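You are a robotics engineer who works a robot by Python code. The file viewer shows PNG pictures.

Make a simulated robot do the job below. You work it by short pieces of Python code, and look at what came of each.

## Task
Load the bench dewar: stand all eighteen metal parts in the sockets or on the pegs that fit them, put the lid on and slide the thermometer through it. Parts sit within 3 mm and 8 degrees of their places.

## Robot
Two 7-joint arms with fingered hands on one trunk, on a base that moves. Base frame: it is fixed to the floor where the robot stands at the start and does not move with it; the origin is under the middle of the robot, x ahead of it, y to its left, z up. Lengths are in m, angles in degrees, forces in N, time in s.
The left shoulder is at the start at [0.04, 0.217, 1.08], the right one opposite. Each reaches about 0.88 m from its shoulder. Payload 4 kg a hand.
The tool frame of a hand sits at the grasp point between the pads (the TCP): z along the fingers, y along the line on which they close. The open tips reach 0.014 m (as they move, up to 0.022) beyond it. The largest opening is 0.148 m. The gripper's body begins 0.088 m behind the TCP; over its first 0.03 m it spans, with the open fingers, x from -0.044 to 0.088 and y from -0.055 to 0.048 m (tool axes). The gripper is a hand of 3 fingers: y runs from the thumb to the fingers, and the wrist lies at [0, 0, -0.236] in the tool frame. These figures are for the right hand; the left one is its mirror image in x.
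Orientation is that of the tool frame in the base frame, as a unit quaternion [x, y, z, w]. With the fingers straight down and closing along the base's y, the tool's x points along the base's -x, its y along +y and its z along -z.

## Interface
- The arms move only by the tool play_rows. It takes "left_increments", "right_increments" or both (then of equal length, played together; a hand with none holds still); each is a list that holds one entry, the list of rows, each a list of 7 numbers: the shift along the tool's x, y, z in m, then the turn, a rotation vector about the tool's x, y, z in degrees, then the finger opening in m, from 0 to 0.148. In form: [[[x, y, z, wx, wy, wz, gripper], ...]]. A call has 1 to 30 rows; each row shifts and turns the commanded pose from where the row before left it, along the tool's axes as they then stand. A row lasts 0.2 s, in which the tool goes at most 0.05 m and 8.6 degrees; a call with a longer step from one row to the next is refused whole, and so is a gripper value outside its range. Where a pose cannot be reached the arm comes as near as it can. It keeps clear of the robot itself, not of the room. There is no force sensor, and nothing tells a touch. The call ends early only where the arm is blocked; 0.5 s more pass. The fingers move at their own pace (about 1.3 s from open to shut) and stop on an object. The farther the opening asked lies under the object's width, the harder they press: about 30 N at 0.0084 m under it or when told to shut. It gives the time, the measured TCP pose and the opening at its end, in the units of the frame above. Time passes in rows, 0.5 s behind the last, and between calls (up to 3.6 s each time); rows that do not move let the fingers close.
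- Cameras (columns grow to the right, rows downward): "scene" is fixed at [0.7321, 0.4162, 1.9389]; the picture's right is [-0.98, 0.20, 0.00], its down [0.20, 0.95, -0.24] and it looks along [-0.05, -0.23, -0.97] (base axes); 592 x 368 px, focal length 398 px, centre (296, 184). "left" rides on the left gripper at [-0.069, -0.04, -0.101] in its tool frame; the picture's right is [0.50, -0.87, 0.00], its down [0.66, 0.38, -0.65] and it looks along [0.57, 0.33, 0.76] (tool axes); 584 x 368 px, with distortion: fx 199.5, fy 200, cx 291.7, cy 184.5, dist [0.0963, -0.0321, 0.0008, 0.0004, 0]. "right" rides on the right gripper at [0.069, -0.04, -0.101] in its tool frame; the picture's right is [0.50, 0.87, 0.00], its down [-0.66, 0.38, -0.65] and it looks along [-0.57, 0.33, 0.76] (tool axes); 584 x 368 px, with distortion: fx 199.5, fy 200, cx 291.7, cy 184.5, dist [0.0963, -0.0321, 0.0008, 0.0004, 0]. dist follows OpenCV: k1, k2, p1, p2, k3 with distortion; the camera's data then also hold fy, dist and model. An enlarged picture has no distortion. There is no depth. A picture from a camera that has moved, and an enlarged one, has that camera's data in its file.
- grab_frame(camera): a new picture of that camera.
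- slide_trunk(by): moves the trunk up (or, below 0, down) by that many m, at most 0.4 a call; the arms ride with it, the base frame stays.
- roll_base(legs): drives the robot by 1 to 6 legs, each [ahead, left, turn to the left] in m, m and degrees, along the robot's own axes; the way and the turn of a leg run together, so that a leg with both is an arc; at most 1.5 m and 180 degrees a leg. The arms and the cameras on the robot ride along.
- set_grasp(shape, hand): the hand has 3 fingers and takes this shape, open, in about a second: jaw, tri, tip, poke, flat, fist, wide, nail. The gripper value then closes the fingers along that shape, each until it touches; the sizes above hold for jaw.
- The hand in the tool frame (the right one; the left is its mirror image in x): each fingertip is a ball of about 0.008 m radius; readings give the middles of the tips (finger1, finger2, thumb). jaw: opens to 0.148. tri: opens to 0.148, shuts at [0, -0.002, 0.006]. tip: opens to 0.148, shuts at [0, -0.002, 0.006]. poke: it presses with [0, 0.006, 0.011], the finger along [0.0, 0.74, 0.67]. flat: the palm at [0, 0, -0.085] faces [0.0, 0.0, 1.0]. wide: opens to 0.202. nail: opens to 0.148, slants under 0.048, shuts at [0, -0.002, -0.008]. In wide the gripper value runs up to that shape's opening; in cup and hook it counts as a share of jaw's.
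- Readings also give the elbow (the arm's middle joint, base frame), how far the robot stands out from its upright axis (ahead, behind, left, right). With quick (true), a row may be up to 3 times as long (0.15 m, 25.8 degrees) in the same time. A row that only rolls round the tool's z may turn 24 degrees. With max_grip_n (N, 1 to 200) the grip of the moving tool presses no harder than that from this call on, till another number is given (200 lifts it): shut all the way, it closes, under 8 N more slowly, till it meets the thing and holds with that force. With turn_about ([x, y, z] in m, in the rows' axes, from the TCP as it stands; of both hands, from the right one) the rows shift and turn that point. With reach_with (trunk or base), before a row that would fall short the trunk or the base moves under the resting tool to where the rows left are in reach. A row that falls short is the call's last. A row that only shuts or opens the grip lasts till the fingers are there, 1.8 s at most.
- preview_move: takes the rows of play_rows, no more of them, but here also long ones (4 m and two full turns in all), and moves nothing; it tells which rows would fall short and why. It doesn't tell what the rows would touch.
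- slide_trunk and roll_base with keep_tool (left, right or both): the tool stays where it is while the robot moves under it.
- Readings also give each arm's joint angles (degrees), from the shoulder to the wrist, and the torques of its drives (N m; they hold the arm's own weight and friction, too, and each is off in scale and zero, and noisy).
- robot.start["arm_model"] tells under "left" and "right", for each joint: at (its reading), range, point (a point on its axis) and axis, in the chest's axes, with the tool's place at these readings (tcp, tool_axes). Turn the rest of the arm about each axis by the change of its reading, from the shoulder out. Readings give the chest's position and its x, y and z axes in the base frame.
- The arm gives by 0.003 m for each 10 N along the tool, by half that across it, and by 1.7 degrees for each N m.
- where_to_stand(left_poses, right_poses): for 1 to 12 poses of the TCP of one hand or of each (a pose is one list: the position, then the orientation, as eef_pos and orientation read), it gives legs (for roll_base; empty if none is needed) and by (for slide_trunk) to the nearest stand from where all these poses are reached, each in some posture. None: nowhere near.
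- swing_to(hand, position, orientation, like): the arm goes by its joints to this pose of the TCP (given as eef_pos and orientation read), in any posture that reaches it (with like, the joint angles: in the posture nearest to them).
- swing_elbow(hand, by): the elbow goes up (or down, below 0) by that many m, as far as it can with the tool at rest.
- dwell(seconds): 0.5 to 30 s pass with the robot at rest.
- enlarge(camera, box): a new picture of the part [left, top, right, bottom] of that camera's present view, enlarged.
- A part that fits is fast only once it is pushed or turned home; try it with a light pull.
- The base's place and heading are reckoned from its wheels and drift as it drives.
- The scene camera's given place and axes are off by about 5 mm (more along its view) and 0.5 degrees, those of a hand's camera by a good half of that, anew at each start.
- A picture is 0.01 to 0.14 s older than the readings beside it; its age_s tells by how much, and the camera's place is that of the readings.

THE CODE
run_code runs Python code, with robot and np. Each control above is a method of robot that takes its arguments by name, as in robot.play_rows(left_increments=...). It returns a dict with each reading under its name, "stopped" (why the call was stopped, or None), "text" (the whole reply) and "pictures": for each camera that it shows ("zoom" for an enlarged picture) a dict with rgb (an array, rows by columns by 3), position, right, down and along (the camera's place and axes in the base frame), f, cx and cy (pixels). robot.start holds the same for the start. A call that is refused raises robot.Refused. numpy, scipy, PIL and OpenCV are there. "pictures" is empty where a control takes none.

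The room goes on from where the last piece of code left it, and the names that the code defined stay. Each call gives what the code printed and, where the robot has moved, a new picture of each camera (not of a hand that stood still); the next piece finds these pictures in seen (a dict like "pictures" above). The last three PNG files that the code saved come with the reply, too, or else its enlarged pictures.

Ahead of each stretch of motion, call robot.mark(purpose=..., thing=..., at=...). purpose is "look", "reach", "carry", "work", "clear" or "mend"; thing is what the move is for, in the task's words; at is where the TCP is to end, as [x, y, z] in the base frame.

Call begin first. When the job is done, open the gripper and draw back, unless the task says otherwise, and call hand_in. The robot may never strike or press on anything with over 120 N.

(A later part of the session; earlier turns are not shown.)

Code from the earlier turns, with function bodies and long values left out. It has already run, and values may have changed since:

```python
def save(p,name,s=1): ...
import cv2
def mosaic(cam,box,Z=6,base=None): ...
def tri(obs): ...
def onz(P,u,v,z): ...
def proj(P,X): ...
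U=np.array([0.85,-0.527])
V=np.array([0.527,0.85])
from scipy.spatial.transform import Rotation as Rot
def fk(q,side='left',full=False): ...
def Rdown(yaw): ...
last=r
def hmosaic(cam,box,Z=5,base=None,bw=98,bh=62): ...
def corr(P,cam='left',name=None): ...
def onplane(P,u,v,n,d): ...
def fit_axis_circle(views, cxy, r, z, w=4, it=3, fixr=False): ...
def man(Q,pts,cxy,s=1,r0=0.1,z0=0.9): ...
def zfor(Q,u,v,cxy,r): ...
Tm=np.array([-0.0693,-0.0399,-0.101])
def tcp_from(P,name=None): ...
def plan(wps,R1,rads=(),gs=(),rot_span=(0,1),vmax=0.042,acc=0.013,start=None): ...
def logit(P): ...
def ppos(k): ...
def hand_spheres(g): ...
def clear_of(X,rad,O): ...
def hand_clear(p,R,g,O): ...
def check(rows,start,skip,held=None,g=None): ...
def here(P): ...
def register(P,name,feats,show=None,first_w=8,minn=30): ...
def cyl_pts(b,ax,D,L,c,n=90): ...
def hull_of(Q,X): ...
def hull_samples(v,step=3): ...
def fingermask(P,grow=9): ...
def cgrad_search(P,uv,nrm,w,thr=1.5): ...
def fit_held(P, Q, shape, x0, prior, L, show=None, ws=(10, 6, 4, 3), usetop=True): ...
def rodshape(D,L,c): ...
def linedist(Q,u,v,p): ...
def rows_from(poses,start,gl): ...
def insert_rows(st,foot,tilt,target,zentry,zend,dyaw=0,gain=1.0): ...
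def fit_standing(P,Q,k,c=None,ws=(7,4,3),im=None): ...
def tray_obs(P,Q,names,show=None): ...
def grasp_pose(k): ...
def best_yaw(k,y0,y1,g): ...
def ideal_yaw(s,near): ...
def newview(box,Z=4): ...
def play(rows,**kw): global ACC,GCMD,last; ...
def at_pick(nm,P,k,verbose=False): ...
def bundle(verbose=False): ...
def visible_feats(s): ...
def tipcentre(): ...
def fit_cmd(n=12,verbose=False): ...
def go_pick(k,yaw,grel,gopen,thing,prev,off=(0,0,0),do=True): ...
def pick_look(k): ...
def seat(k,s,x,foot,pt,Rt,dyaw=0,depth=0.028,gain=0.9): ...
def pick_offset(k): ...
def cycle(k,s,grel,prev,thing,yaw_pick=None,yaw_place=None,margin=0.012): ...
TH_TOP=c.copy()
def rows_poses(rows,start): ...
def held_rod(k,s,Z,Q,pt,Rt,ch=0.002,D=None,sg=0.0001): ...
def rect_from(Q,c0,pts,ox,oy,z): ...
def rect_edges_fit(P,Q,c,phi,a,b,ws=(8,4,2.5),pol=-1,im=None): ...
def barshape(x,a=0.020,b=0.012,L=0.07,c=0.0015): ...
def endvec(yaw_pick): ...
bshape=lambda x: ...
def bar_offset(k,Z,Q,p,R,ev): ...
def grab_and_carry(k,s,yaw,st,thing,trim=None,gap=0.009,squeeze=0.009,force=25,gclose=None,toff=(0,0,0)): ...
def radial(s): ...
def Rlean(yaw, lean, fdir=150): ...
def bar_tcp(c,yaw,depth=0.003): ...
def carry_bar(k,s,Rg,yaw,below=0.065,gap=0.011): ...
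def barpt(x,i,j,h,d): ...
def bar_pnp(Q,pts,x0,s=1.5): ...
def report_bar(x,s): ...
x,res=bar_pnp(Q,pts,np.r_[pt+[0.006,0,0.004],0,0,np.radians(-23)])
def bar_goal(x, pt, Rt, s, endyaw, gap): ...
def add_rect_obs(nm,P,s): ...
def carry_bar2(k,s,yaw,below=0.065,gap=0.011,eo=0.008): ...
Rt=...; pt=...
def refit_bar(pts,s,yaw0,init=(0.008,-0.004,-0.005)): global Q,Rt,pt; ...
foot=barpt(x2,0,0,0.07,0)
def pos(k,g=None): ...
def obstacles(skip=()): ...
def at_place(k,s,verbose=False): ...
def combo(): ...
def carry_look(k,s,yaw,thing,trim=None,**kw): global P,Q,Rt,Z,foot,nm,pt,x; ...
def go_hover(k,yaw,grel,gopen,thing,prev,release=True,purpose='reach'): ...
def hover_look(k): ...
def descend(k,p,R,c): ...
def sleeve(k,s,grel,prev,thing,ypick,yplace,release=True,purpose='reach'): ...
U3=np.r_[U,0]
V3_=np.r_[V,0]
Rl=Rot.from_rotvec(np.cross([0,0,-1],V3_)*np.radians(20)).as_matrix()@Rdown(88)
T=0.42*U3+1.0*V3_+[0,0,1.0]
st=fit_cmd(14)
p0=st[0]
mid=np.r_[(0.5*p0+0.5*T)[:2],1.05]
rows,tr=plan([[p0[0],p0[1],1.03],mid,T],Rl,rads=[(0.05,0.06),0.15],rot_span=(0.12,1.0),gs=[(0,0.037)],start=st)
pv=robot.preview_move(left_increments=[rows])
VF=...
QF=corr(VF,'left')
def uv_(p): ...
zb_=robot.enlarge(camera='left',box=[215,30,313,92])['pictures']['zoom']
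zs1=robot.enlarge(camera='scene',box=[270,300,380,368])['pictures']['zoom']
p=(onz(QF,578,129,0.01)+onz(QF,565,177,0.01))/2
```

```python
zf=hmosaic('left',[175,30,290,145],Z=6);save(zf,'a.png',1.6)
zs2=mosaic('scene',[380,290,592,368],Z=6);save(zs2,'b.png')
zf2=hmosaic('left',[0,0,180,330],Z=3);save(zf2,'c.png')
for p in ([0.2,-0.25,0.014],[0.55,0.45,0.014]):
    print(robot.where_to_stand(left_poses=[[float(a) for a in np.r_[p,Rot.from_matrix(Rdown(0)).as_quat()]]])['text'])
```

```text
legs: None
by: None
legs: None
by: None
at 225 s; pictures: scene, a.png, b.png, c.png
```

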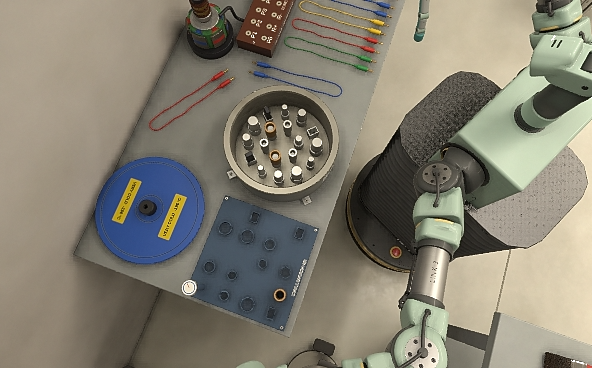

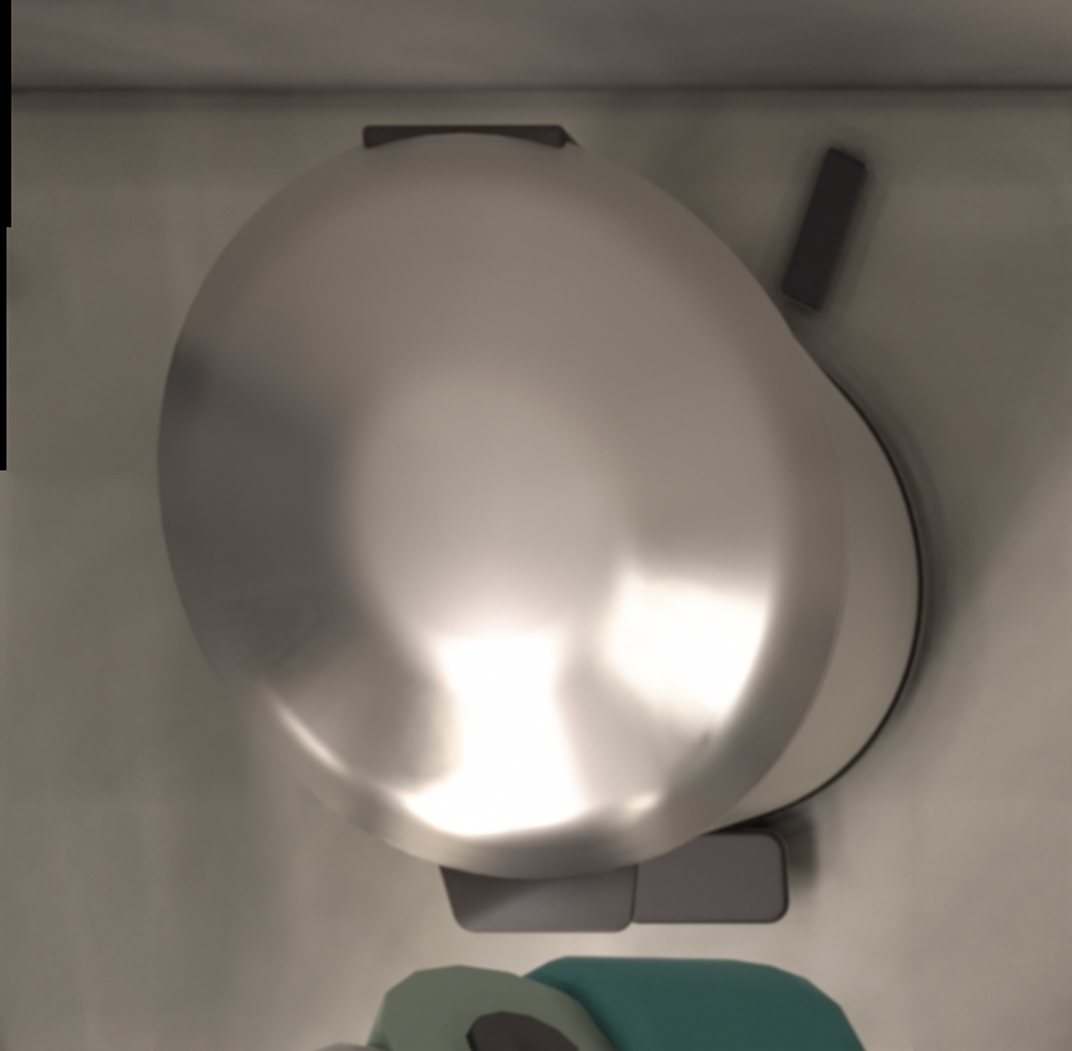

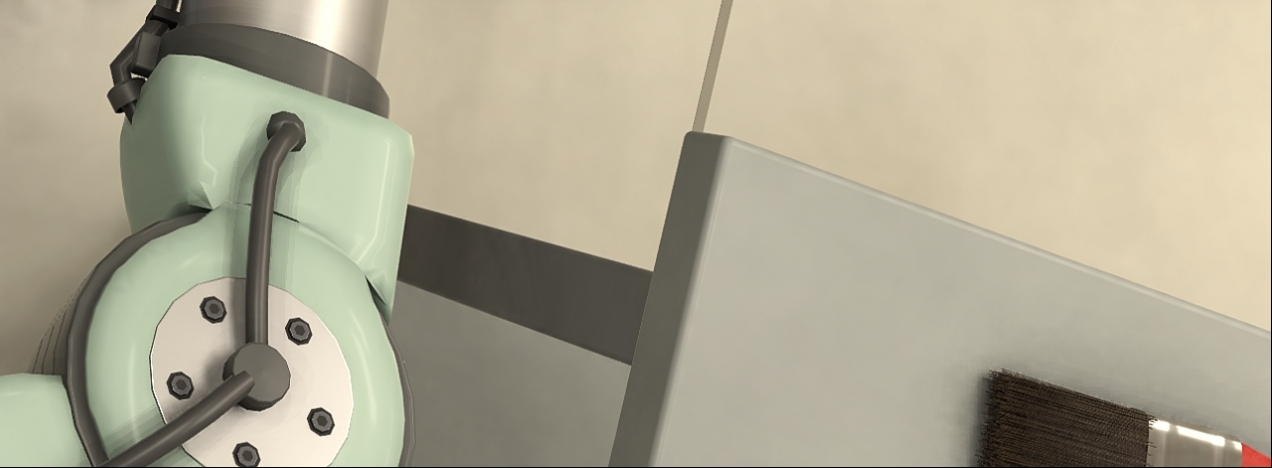

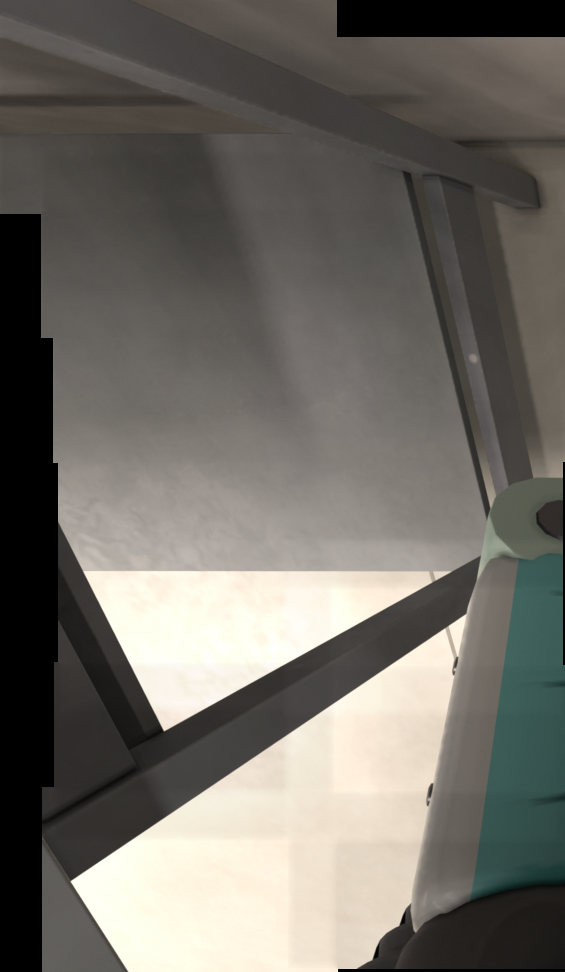

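```python
r=robot.grab_frame(camera='left')
print(r['text'][:3000])
from PIL import Image
im=r['pictures']['left']['rgb']
Image.fromarray(im).resize((1168,736),Image.LANCZOS).save('l_now.png')
r2=robot.grab_frame(camera='scene')
Image.fromarray(r2['pictures']['scene']['rgb']).resize((1184,736),Image.LANCZOS).save('s_now.png')
print(robot.start['arm_model'])
print(last['text'][:3000])
```

```text
taken
{'left': {'at': [-4.68, 140.4, 29.68, 106.14, -72.44, 110.96, -92.95], 'range': [[-66.0, 170.0], [-23.0, 147.0], [-147.0, 147.0], [2.0, 144.0], [-164.0, 164.0], [-164.0, 164.0], [-172.0, 172.0]], 'point': [[0.0363, 0.1451, 0.0011], [0.0363, 0.2153, 0.0012], [0.0429, 0.285, 0.0854], [0.0851, 0.4363, 0.2894], [0.1688, 0.4032, 0.3157], [0.3273, 0.3005, 0.32], [0.3277, 0.3005, 0.265]], 'axis': [[0.0, -1.0, -0.0012], [0.9969, 0.0001, -0.0781], [-0.0602, -0.6366, -0.7689], [0.4504, 0.6701, -0.59], [-0.839, 0.5437, -0.0229], [-0.0498, 0.8642, 0.5008], [-0.0065, -0.001, 1.0]], 'slides': [False, False, False, False, False, False, False], 'tcp': [0.3288, 0.3007, 0.0844], 'tool_axes': [[-1.0, -0.0023, -0.0065], [-0.0023, 1.0, 0.001], [0.0065, 0.001, -1.0]]}, 'right': {'at': [126.36, 12.31, -79.23, 87.38, -105.46, 137.08, 122.63], 'range': [[-66.0, 170.0], [-23.0, 147.0], [-147.0, 147.0], [2.0, 144.0], [-164.0, 164.0], [-164.0, 164.0], [-172.0, 172.0]], 'point': [[0.0363, -0.1477, 0.0008], [0.0363, -0.2178, 0.0007], [0.1223, -0.2413, 0.0644], [0.3247, -0.2671, 0.2214], [0.3564, -0.1905, 0.2654], [0.3739, -0.0113, 0.3225], [0.3742, -0.0112, 0.2675]], 'axis': [[0.0, -1.0, -0.0012], [0.5956, 0.001, -0.8033], [0.7848, -0.2139, 0.5816], [-0.6171, -0.1835, 0.7652], [0.0928, 0.9487, 0.3023], [-0.4633, 0.7318, -0.4998], [0.0042, 0.0032, -1.0]], 'slides': [False, False, False, False, False, False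, False], 'tcp': [0.3749, -0.0106, 0.0868], 'tool_axes': [[-1.0, 0.0021, -0.0042], [0.0021, 1.0, 0.0032], [0.0042, 0.0032, -1.0]]}}
clock: 224.6
left_eef_pos: [0.8827, 0.6286, 0.9987]
left_orientation: [-0.685, 0.708, 0.042, 0.169]
left_grip_width: 0.0366
left_shape: jaw
left_fingertips: [[-0.0222, 0.0131, 0.0061], [0.023, 0.0129, 0.0065], [-0.0006, -0.0262, 0.0058]]
left_joint angles: [56.4, 128.2, -67.1, 72.4, -119.1, 100.7, -24.0]
left_joint torques: [-4.0, 11.8, 5.58, -2.48, -0.49, -0.34, -0.05]
left_elbow: [0.5577, 0.5742, 1.2001]
right_eef_pos: [0.3594, -0.1321, 1.1626]
right_orientation: [0.497, 0.868, 0.001, -0.002]
right_grip_width: 0.1479
right_shape: jaw
right_fingertips: [[0.071, 0.041, 0.0071], [-0.071, 0.0409, 0.0056], [-0.0005, -0.0826, 0.0061]]
right_joint angles: [126.2, 12.5, -79.4, 87.4, -105.5, 137.0, 122.4]
right_joint torques: [14.47, 2.45, 5.28, -2.86, 0.14, 0.09, 0.07]
right_elbow: [0.11, -0.2163, 1.3034]
left joints allow a turn about the tool's z of: [150.0, -220.0]
trunk travel left (down, up): [-0.25, 0.256]
robot x, y, heading: [0.1694, 0.2026, -59.5]
stands out: [0.466, 0.276, 0.887, 0.33]
chest position: [0.1742, 0.2012, 1.0802]
chest axes: [[0.5078, -0.8615, -0.002], [0.8615, 0.5078, -0.0025], [0.0032, -0.0005, 1.0]]
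at 225 s; pictures: l_now.png, s_now.png
```

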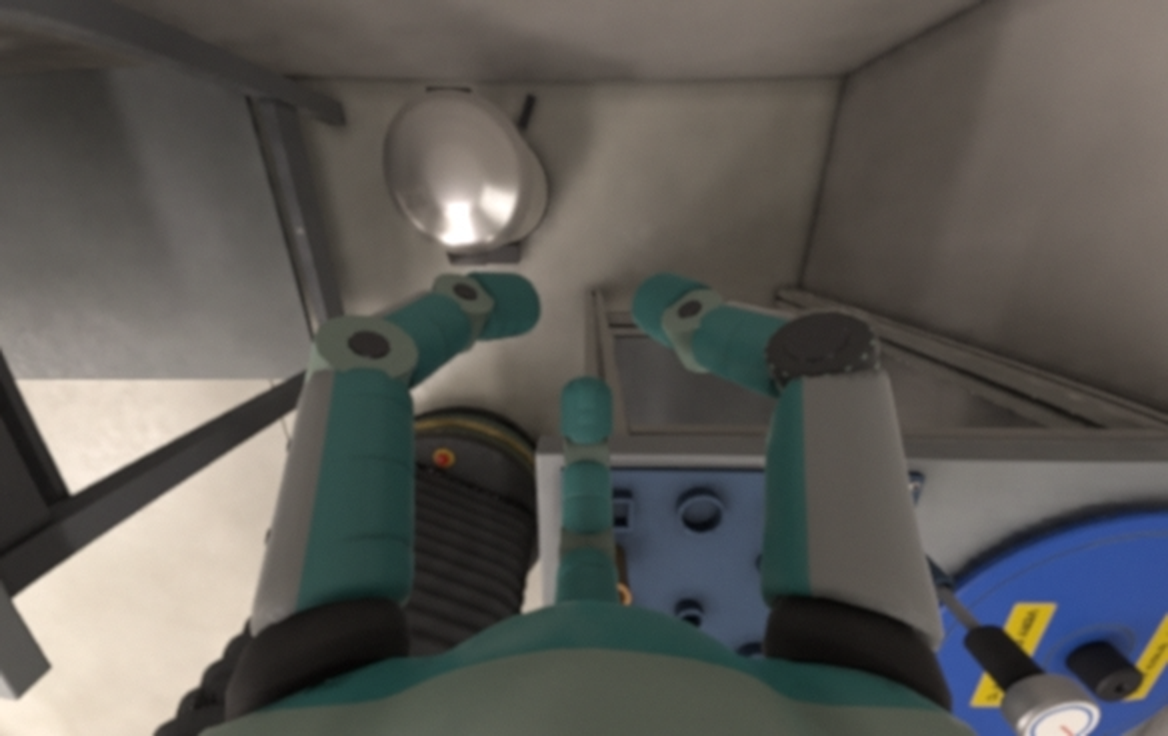

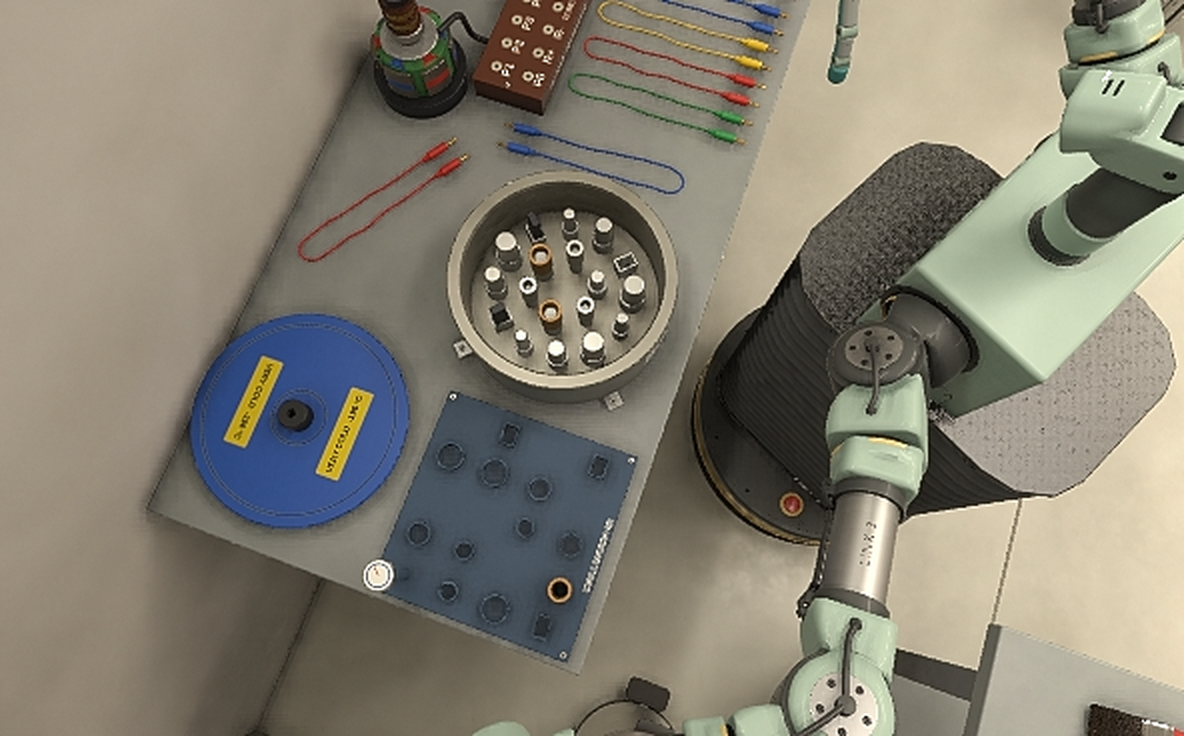

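```python
from scipy.spatial.transform import Rotation as Ro
import time
b=np.array([0.1694,0.2026]); h=np.radians(-59.5)
ah=np.array([np.cos(h),np.sin(h)]); le=np.array([-np.sin(h),np.cos(h)])
for z in [0.2,0.12,0.08,0.05,0.03,0.014]:
    for yaw in [0,90,180,270]:
        p=np.r_[b+0.05*ah+0.40*le,z]
        q=Ro.from_matrix(Rdown(yaw)).as_quat()
        try:
            r=robot.where_to_stand(left_poses=[list(map(float,np.r_[p,q]))])
            print(z,yaw,r['text'][:200].replace('\n',' | '))
        except Exception as e: print(z,yaw,'ERR',e)
```

```text
0.2 0 legs: [] | by: -0.2
0.2 90 legs: [] | by: -0.2
0.2 180 legs: [] | by: -0.2
0.2 270 legs: [] | by: -0.2
0.12 0 legs: [[-0.075, 0.075, 0.0]] | by: -0.2
0.12 90 legs: [[-0.075, 0.075, 0.0]] | by: -0.2
0.12 180 legs: [] | by: -0.2
0.12 270 legs: [[-0.075, 0.075, 0.0]] | by: -0.2
0.08 0 legs: [[-0.075, 0.075, 0.0]] | by: -0.2
0.08 90 legs: [[-0.075, 0.075, 0.0]] | by: -0.2
0.08 180 legs: [] | by: -0.2
0.08 270 legs: [[-0.075, 0.075, 0.0]] | by: -0.2
0.05 0 legs: [[-0.075, 0.075, 0.0]] | by: -0.2
0.05 90 legs: [[-0.075, 0.075, 0.0]] | by: -0.2
0.05 180 legs: [[-0.15, 0.075, 0.0], [0.0, 0.0, -15.0]] | by: -0.2
0.05 270 legs: [[-0.075, 0.075, 0.0]] | by: -0.2
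0.03 0 legs: None | by: None
0.03 90 legs: None | by: None
0.03 180 legs: None | by: None
0.03 270 legs: None | by: None
0.014 0 legs: None | by: None
0.014 90 legs: None | by: None
0.014 180 legs: None | by: None
0.014 270 legs: None | by: None
at 225 s; pictures: scene
```

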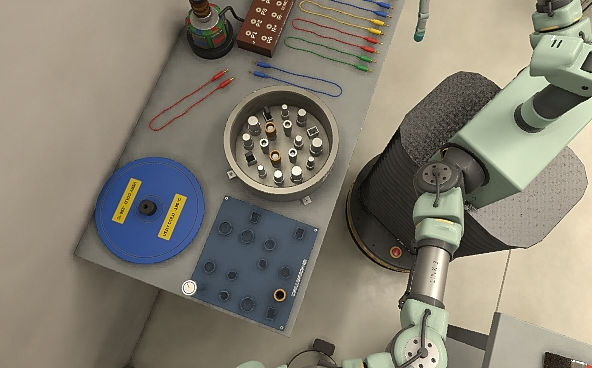

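```python
zb=robot.enlarge(camera='left',box=[175,30,295,140])['pictures']['zoom']
print(zb['rgb'].shape,zb['f'],zb['position'],uv_(zb['position']))
Image.fromarray(zb['rgb']).resize((zb['rgb'].shape[1]*2,zb['rgb'].shape[0]*2),Image.LANCZOS).save('zb.png')
```

```text
(372, 584, 3) 708.5 [0.9047 0.6624 1.1214] [0.4199 1.0398 1.1214]
at 225 s; pictures: zb.png
```

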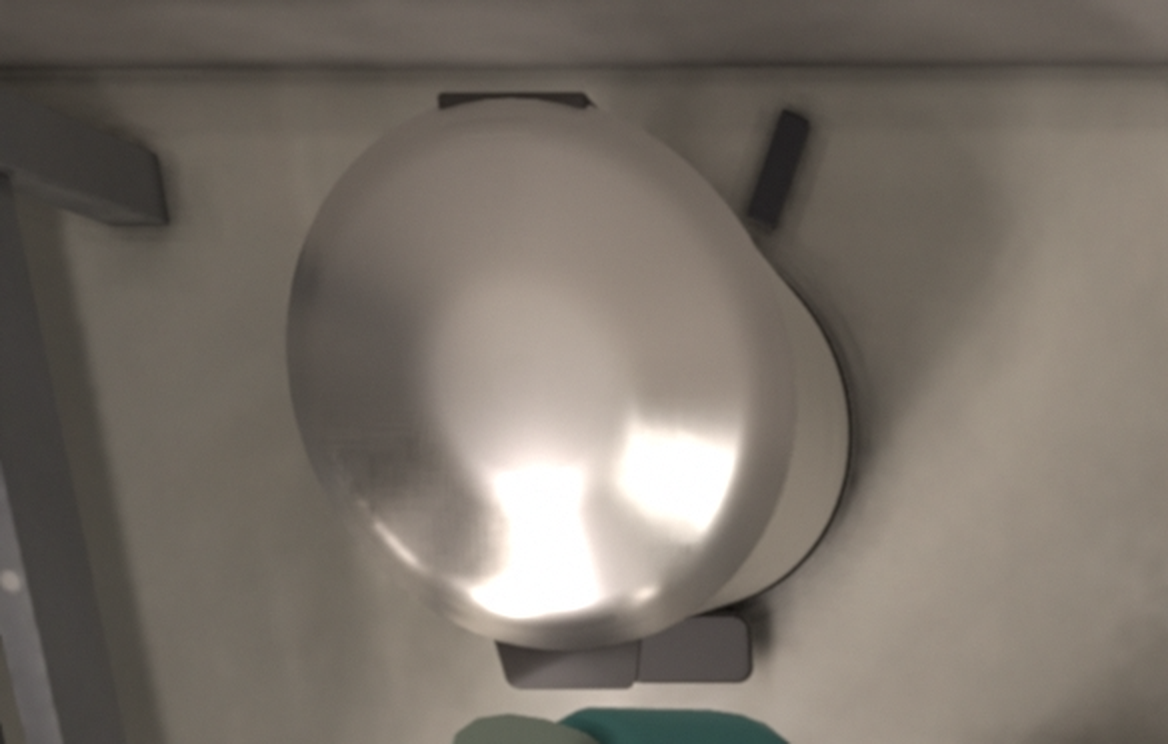

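```python
ZB=corr(zb)
def f3(P,pts,z,s=2): return np.array([uv_(onz(P,x/s-0.25,y/s-0.25,z)) for x,y in pts])
def circ(p):
    A=np.c_[2*p[:,:2],np.ones(len(p))];s=np.linalg.lstsq(A,(p[:,:2]**2).sum(1),rcond=None)[0];R=np.sqrt(s[2]+s[0]**2+s[1]**2)
    return s[:2],R,np.abs(np.linalg.norm(p[:,:2]-s[:2],axis=1)-R).max()
base=[(790,285),(820,325),(843,375),(853,430),(845,490),(820,540),(785,580),(745,600)]
top=[(287,340),(300,260),(330,195),(380,135),(440,103),(520,97),(600,108),(660,140),(720,195),(765,270),(790,350),(795,420),(785,490),(750,560),(700,610),(640,640),(570,650),(495,637),(430,595),(370,530),(320,460),(295,400)]
print('base',circ(f3(ZB,base,0.0)),circ(f3(ZB,base,0.02)))
for z in [0.2,0.25,0.3,0.33,0.36,0.4,0.45]: print(z,circ(f3(ZB,top,z)))
print('bar',f3(ZB,[(783,110),(809,119),(775,229),(748,216)],0.010))
print('pedal',f3(ZB,[(752,620),(752,680),(640,682)],0.02))
for z in [0.03,0.3,0.35]:print('tab',z,f3(ZB,[(497,642),(508,687),(632,687),(640,642)],z))
for z in [0.3,0.35]:print('hinge',z,f3(ZB,[(440,94),(587,94)],z))
print('wall',f3(ZB,[(10,72),(600,68),(1150,64)],0))
print('leg2',f3(ZB,[(168,222),(157,153),(112,222)],0))
HM=hmosaic('left',[60,0,480,230],Z=3);save(HM,'hm.png');print(HM['rgb'].shape)
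```

```text
base (array([0.2003, 1.1045]), np.float64(0.12532691077918523), np.float64(0.0008280959826856421)) (array([0.2042, 1.1034]), np.float64(0.1230946861510968), np.float64(0.0008133465866103917))
0.2 (array([0.1617, 1.1168]), np.float64(0.14863854771955048), np.float64(0.007748085627041323))
0.25 (array([0.1757, 1.1128]), np.float64(0.1405856447631641), np.float64(0.007328311735205428))
0.3 (array([0.1896, 1.1088]), np.float64(0.132532741806788), np.float64(0.006908537843382773))
0.33 (array([0.198 , 1.1064]), np.float64(0.1277010000329543), np.float64(0.006656673508278227))
0.36 (array([0.2064, 1.104 ]), np.float64(0.12286925825913125), np.float64(0.006404809173187018))
0.4 (array([0.2176, 1.1007]), np.float64(0.116426935894021), np.float64(0.006068990059719767))
0.45 (array([0.2316, 1.0967]), np.float64(0.10837403293763094), np.float64(0.005649216167883553))
bar [[0.2866 1.3006 0.01  ]
 [0.3039 1.2953 0.01  ]
 [0.2775 1.2305 0.01  ]
 [0.2594 1.2384 0.01  ]]
pedal [[0.248  0.9729 0.02  ]
 [0.2455 0.9293 0.02  ]
 [0.1604 0.9281 0.02  ]]
tab 0.03 [[0.0587 0.9584 0.03  ]
 [0.063  0.9258 0.03  ]
 [0.1564 0.9255 0.03  ]
 [0.1653 0.9581 0.03  ]]
tab 0.3 [[0.1479 0.9792 0.3   ]
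 [0.1511 0.9546 0.3   ]
 [0.2214 0.9544 0.3   ]
 [0.2281 0.979  0.3   ]]
tab 0.35 [[0.1644 0.9831 0.35  ]
 [0.1674 0.96   0.35  ]
 [0.2335 0.9598 0.35  ]
 [0.2397 0.9828 0.35  ]]
hinge 0.3 [[0.1516 1.2409 0.3   ]
 [0.2245 1.2406 0.3   ]]
hinge 0.35 [[0.1678 1.2289 0.35  ]
 [0.2363 1.2286 0.35  ]]
wall [[-0.2346  1.3272  0.    ]
 [ 0.1636  1.3276  0.    ]
 [ 0.5331  1.3282  0.    ]]
leg2 [[-0.146   1.2383  0.    ]
 [-0.1451  1.2797  0.    ]
 [-0.185   1.2384  0.    ]]
(659, 1187, 3)
at 225 s; pictures: hm.png
```

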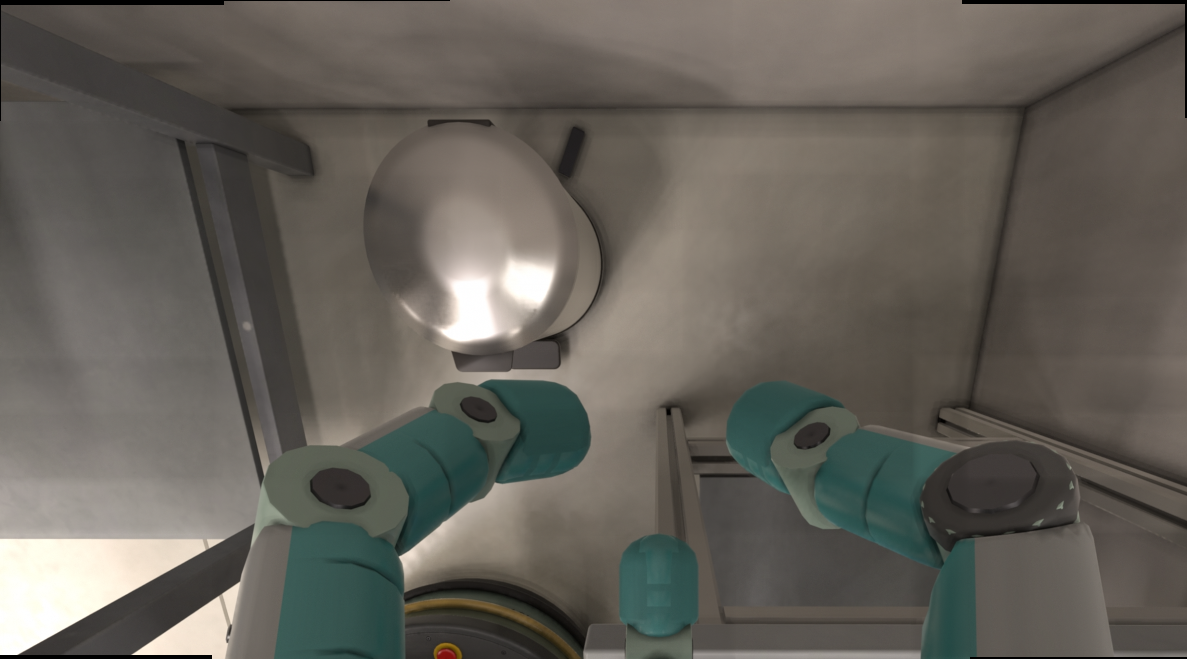

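```python
SM=mosaic('scene',[330,0,592,368]);print(SM['rgb'].shape,SM['f'])
SMc=corr(SM,'scene')
def chestT(r=None):
    r=last if r is None else r
    return np.array(r['chest position']),np.array(r['chest axes']).T
cp,cR=chestT()
im=SM['rgb'].copy()
for side in ['left','right']:
    q=np.array(last[side+'_joint angles']);P,Rt,pts=fk(q,side,True)
    W=np.array([cp+cR@p for p in pts+[P]]);print(side,np.round([uv_(w) for w in W],3))
    px=proj(SMc,W)
    for i,(x,y) in enumerate(px):
        cv2.circle(im,(int(x),int(y)),5,(255,0,0),-1);cv2.putText(im,str(i+1),(int(x)+6,int(y)),0,0.8,(255,0,0),2)
        d=(W[i]-SMc['position'])@SMc['along'];cv2.circle(im,(int(x),int(y)),int(0.05*SMc['f']/d),(255,255,0),1)
Image.fromarray(im).save('arm.png')
rr=robot.grab_frame(camera='right')['pictures']['right'];save(rr,'r_now.png',2)
```

```text
(2208, 1572, 3) 2387.3999999999996
left [[0.142 0.374 1.081]
 [0.174 0.437 1.081]
 [0.164 0.539 1.118]
 [0.171 0.782 1.203]
 [0.24  0.844 1.216]
 [0.413 0.919 1.222]
 [0.414 0.938 1.17 ]
 [0.414 1.    1.   ]]
right [[ 0.006  0.115  1.081]
 [-0.027  0.053  1.081]
 [ 0.038 -0.008  1.145]
 [ 0.206 -0.126  1.301]
 [ 0.27  -0.073  1.344]
 [ 0.37   0.077  1.401]
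 [ 0.37   0.077  1.346]
 [ 0.37   0.077  1.165]]
at 225 s; pictures: r_now.png
```

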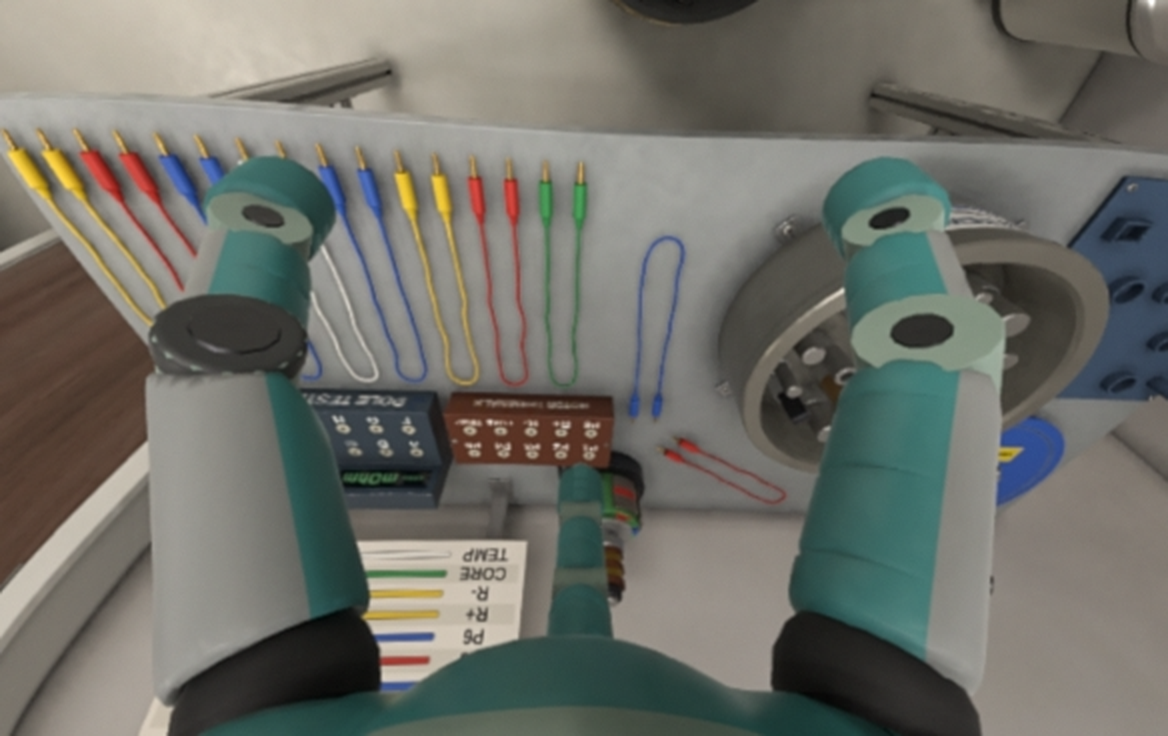

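View arm.png

```text
The path arm.png is not an absolute path, it should start with `/`. Maybe you meant /arm.png?
```

```python
import os;print(os.getcwd())
Image.fromarray(im[900:]).resize((1180,982),Image.LANCZOS).save('arm1.png')
Image.fromarray(im[:1100]).resize((1180,826),Image.LANCZOS).save('arm2.png')
```

```text
/workdir/runs/start0
at 225 s; pictures: arm1.png, arm2.png
```

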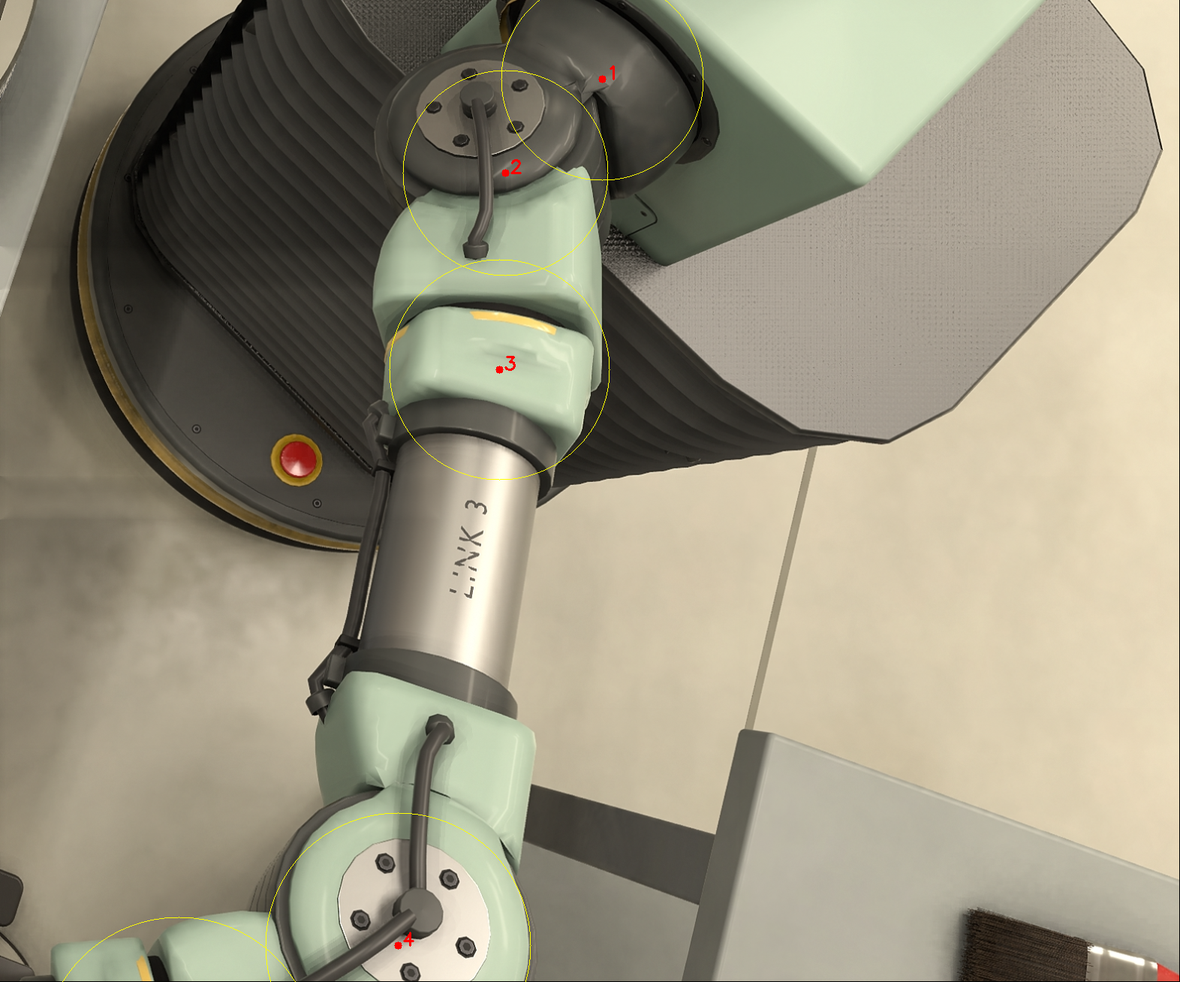

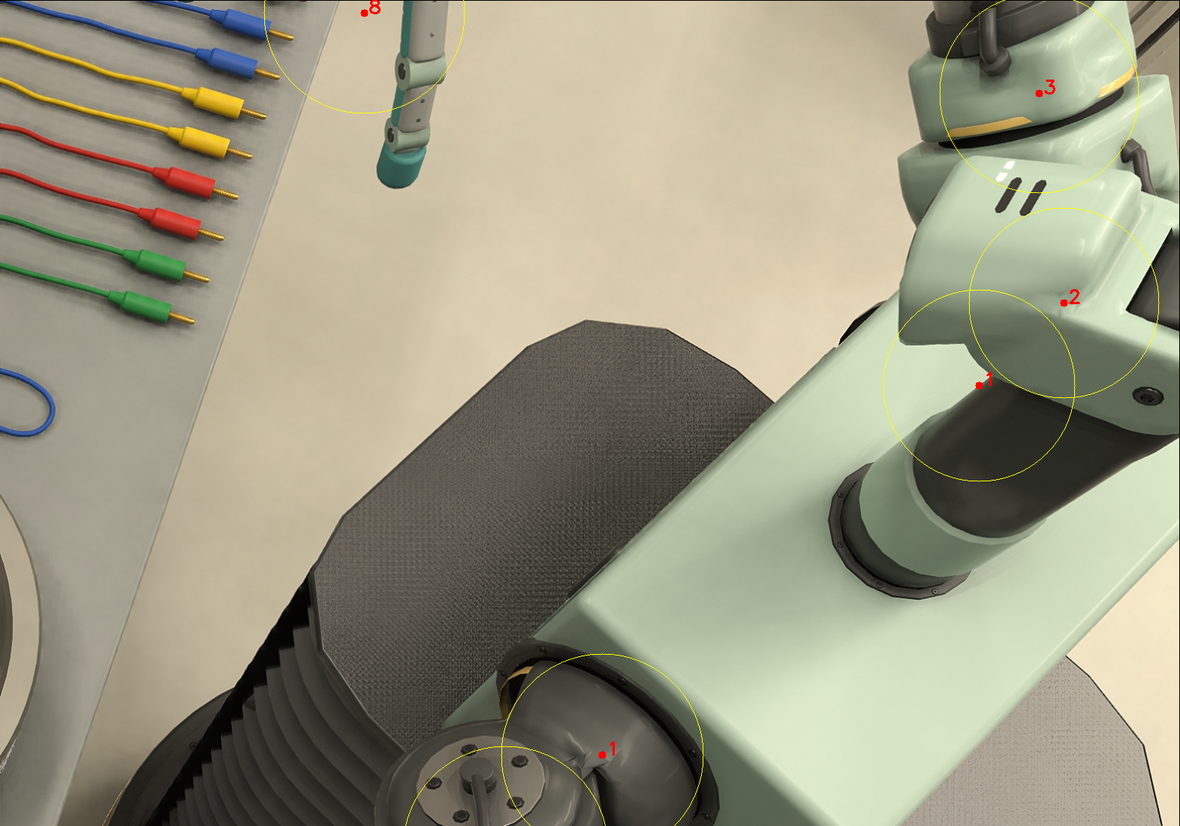

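```python
RM=hmosaic('right',[90,0,584,110],Z=2);save(RM,'rm.png');print(RM['rgb'].shape,uv_(RM['position']))
st=robot.start['pictures']['scene'];save(st,'st.png',2)
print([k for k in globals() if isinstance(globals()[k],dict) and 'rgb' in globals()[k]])
```

```text
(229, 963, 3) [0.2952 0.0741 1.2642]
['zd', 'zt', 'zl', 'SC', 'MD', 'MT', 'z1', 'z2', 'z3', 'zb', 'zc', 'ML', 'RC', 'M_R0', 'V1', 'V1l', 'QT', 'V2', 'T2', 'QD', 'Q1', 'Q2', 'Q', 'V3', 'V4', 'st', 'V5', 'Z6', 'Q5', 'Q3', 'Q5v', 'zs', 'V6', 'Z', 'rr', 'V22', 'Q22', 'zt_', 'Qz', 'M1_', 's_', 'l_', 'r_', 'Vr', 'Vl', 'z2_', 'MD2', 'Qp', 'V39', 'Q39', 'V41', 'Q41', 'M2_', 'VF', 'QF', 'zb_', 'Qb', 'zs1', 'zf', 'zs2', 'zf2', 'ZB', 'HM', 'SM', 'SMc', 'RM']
at 225 s; pictures: rm.png, st.png
```

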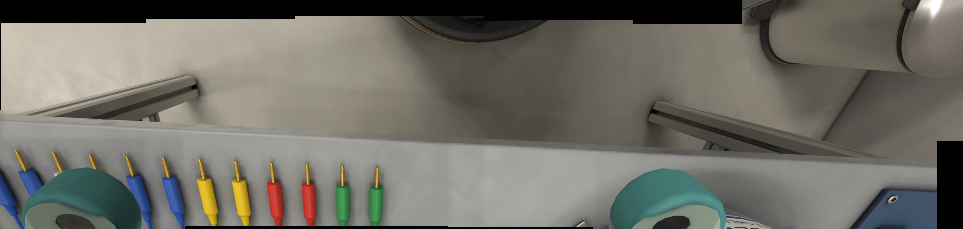

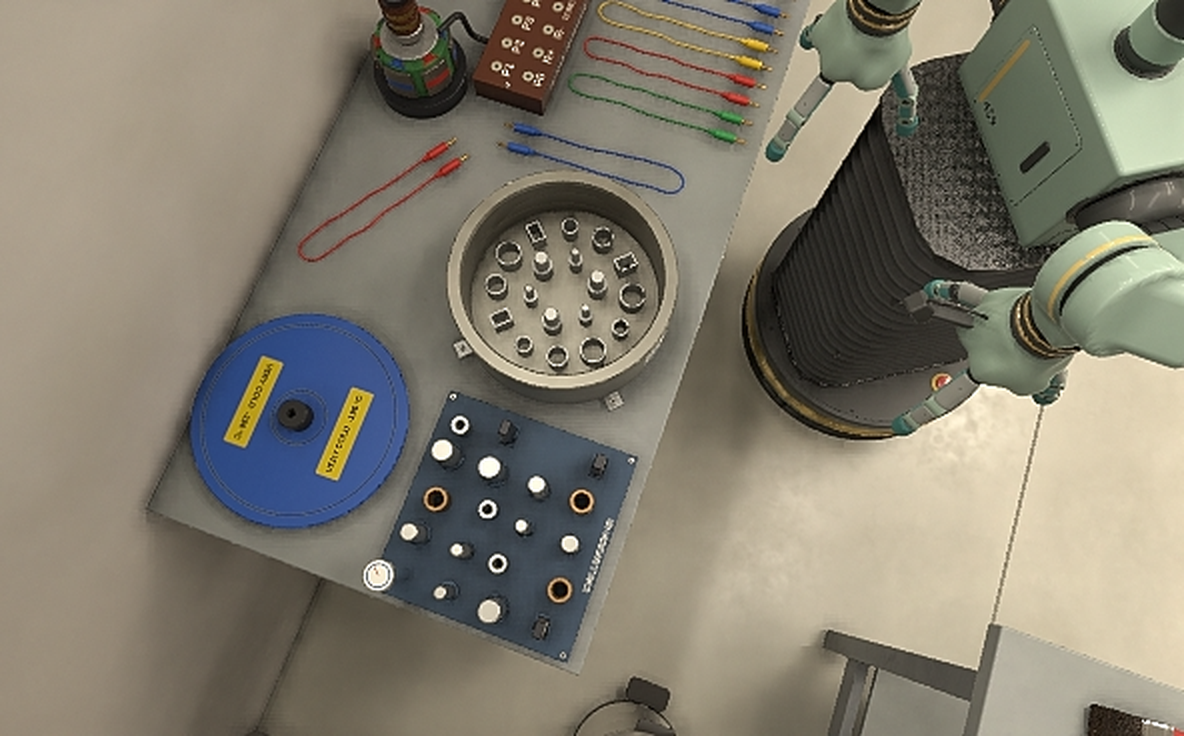

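```python
TM=hmosaic('left',[440,230,584,368],Z=5);save(TM,'tm.png');print(TM['rgb'].shape)
```

```text
(693, 755, 3)
at 225 s; pictures: tm.png
```

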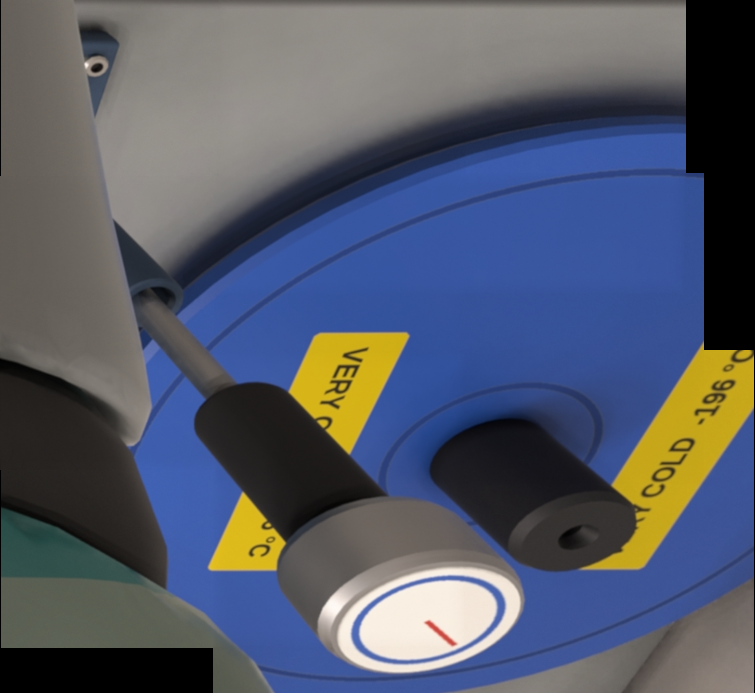

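```python
TMc=corr(TM)
ZT=corr(robot.enlarge(camera='scene',box=[160,260,240,310])['pictures']['zoom'],'scene');save(ZT,'zt.png',1.5)
ZK=corr(robot.enlarge(camera='scene',box=[110,183,190,233])['pictures']['zoom'],'scene');save(ZK,'zk.png',1.5)
print(proj(TMc,TH_TOP),proj(ZT,TH_TOP))
```

```text
[[412.2386 621.0683]] [[218.5749 199.9956]]
at 225 s; pictures: zt.png, zk.png
```

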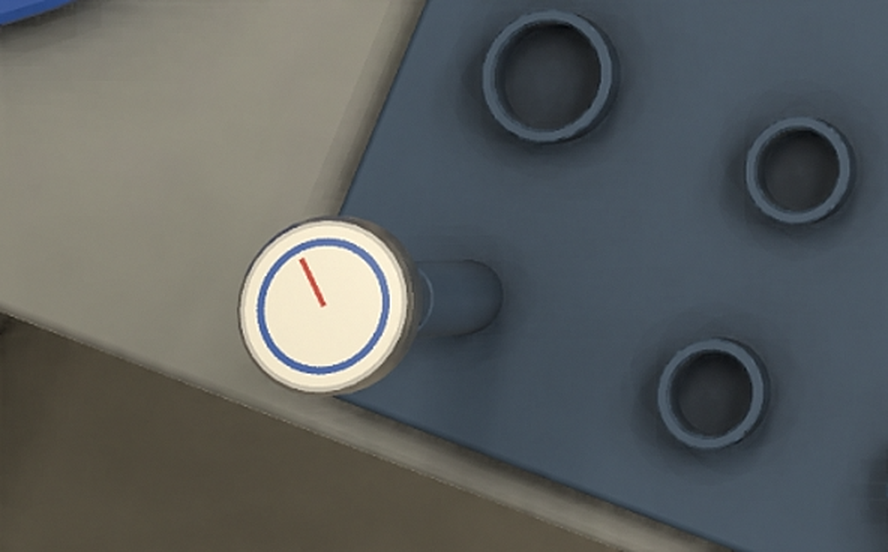

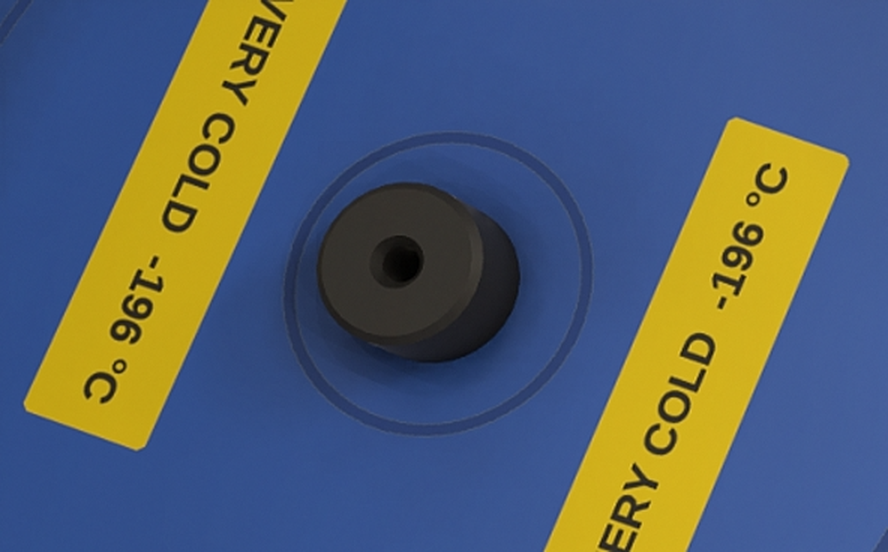

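```python
top,e=tri([(TMc,426,622),(ZT,323/1.5,306/1.5)]);print('dial',top,e)
kn,e=tri([(TMc,578,537),(ZK,396/1.5,262/1.5)]);print('knob',kn,e)
kb,e=tri([(TMc,490,455),(ZK,438/1.5,284/1.5)]);print('knob base ring',kb,e)
def ring(im,P,c,r,col=(0,255,0),ax=np.array([0,0,1.]),s=1):
    a=np.linspace(0,2*np.pi,72);e1=np.cross(ax,[0,1.,0]);e1/=np.linalg.norm(e1);e2=np.cross(ax,e1)
    X=np.array(c)+r*(np.outer(np.cos(a),e1)+np.outer(np.sin(a),e2));px=(proj(P,X)+0.5)*s-0.5
    for x,y in px: cv2.circle(im,(int(round(x)),int(round(y))),1,col,-1)
def up2(P,s=1.5): return np.array(Image.fromarray(P['rgb']).resize((int(P['rgb'].shape[1]*s),int(P['rgb'].shape[0]*s)),Image.LANCZOS))
hb=onz(ZT,464/1.5,297/1.5,0.8555);print('holder base',hb)
ims=[]
for P in (TMc,ZT):
    im=up2(P)
    ax=top-np.r_[hb[:2],0.857];ax/=np.linalg.norm(ax)
    for d,r in [(0,0.016),(0.002,0.018),(0.018,0.018),(0.056,0.010),(0.056,0.003)]: ring(im,P,top-ax*d,r,ax=ax,s=1.5)
    for z,r in [(0.8555,0.0085),(0.90,0.0085),(0.90,0.006)]: ring(im,P,[hb[0],hb[1],z],r,(255,0,0),s=1.5)
    for z,r in [(kn[2],0.016),(kn[2],0.006),(kn[2]-0.002,0.018),(kb[2],0.018),(kb[2],0.15)]: ring(im,P,[kn[0],kn[1],z],r,(255,255,0),s=1.5)
    ims.append(im)
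Image.fromarray(ims[0]).save('a.png');Image.fromarray(ims[1]).save('b.png')
```

```text
dial [0.9722 0.3668 0.9985] [np.float64(0.00035565359479833167), np.float64(0.0003556535947985243)]
knob [1.0815 0.1326 0.8922] [np.float64(0.0006768294249557813), np.float64(0.0006768294249559261)]
knob base ring [1.082  0.1329 0.8641] [np.float64(0.001134455379103902), np.float64(0.0011344553791040625)]
holder base [0.9759 0.3657 0.8555]
at 225 s; pictures: a.png, b.png
```

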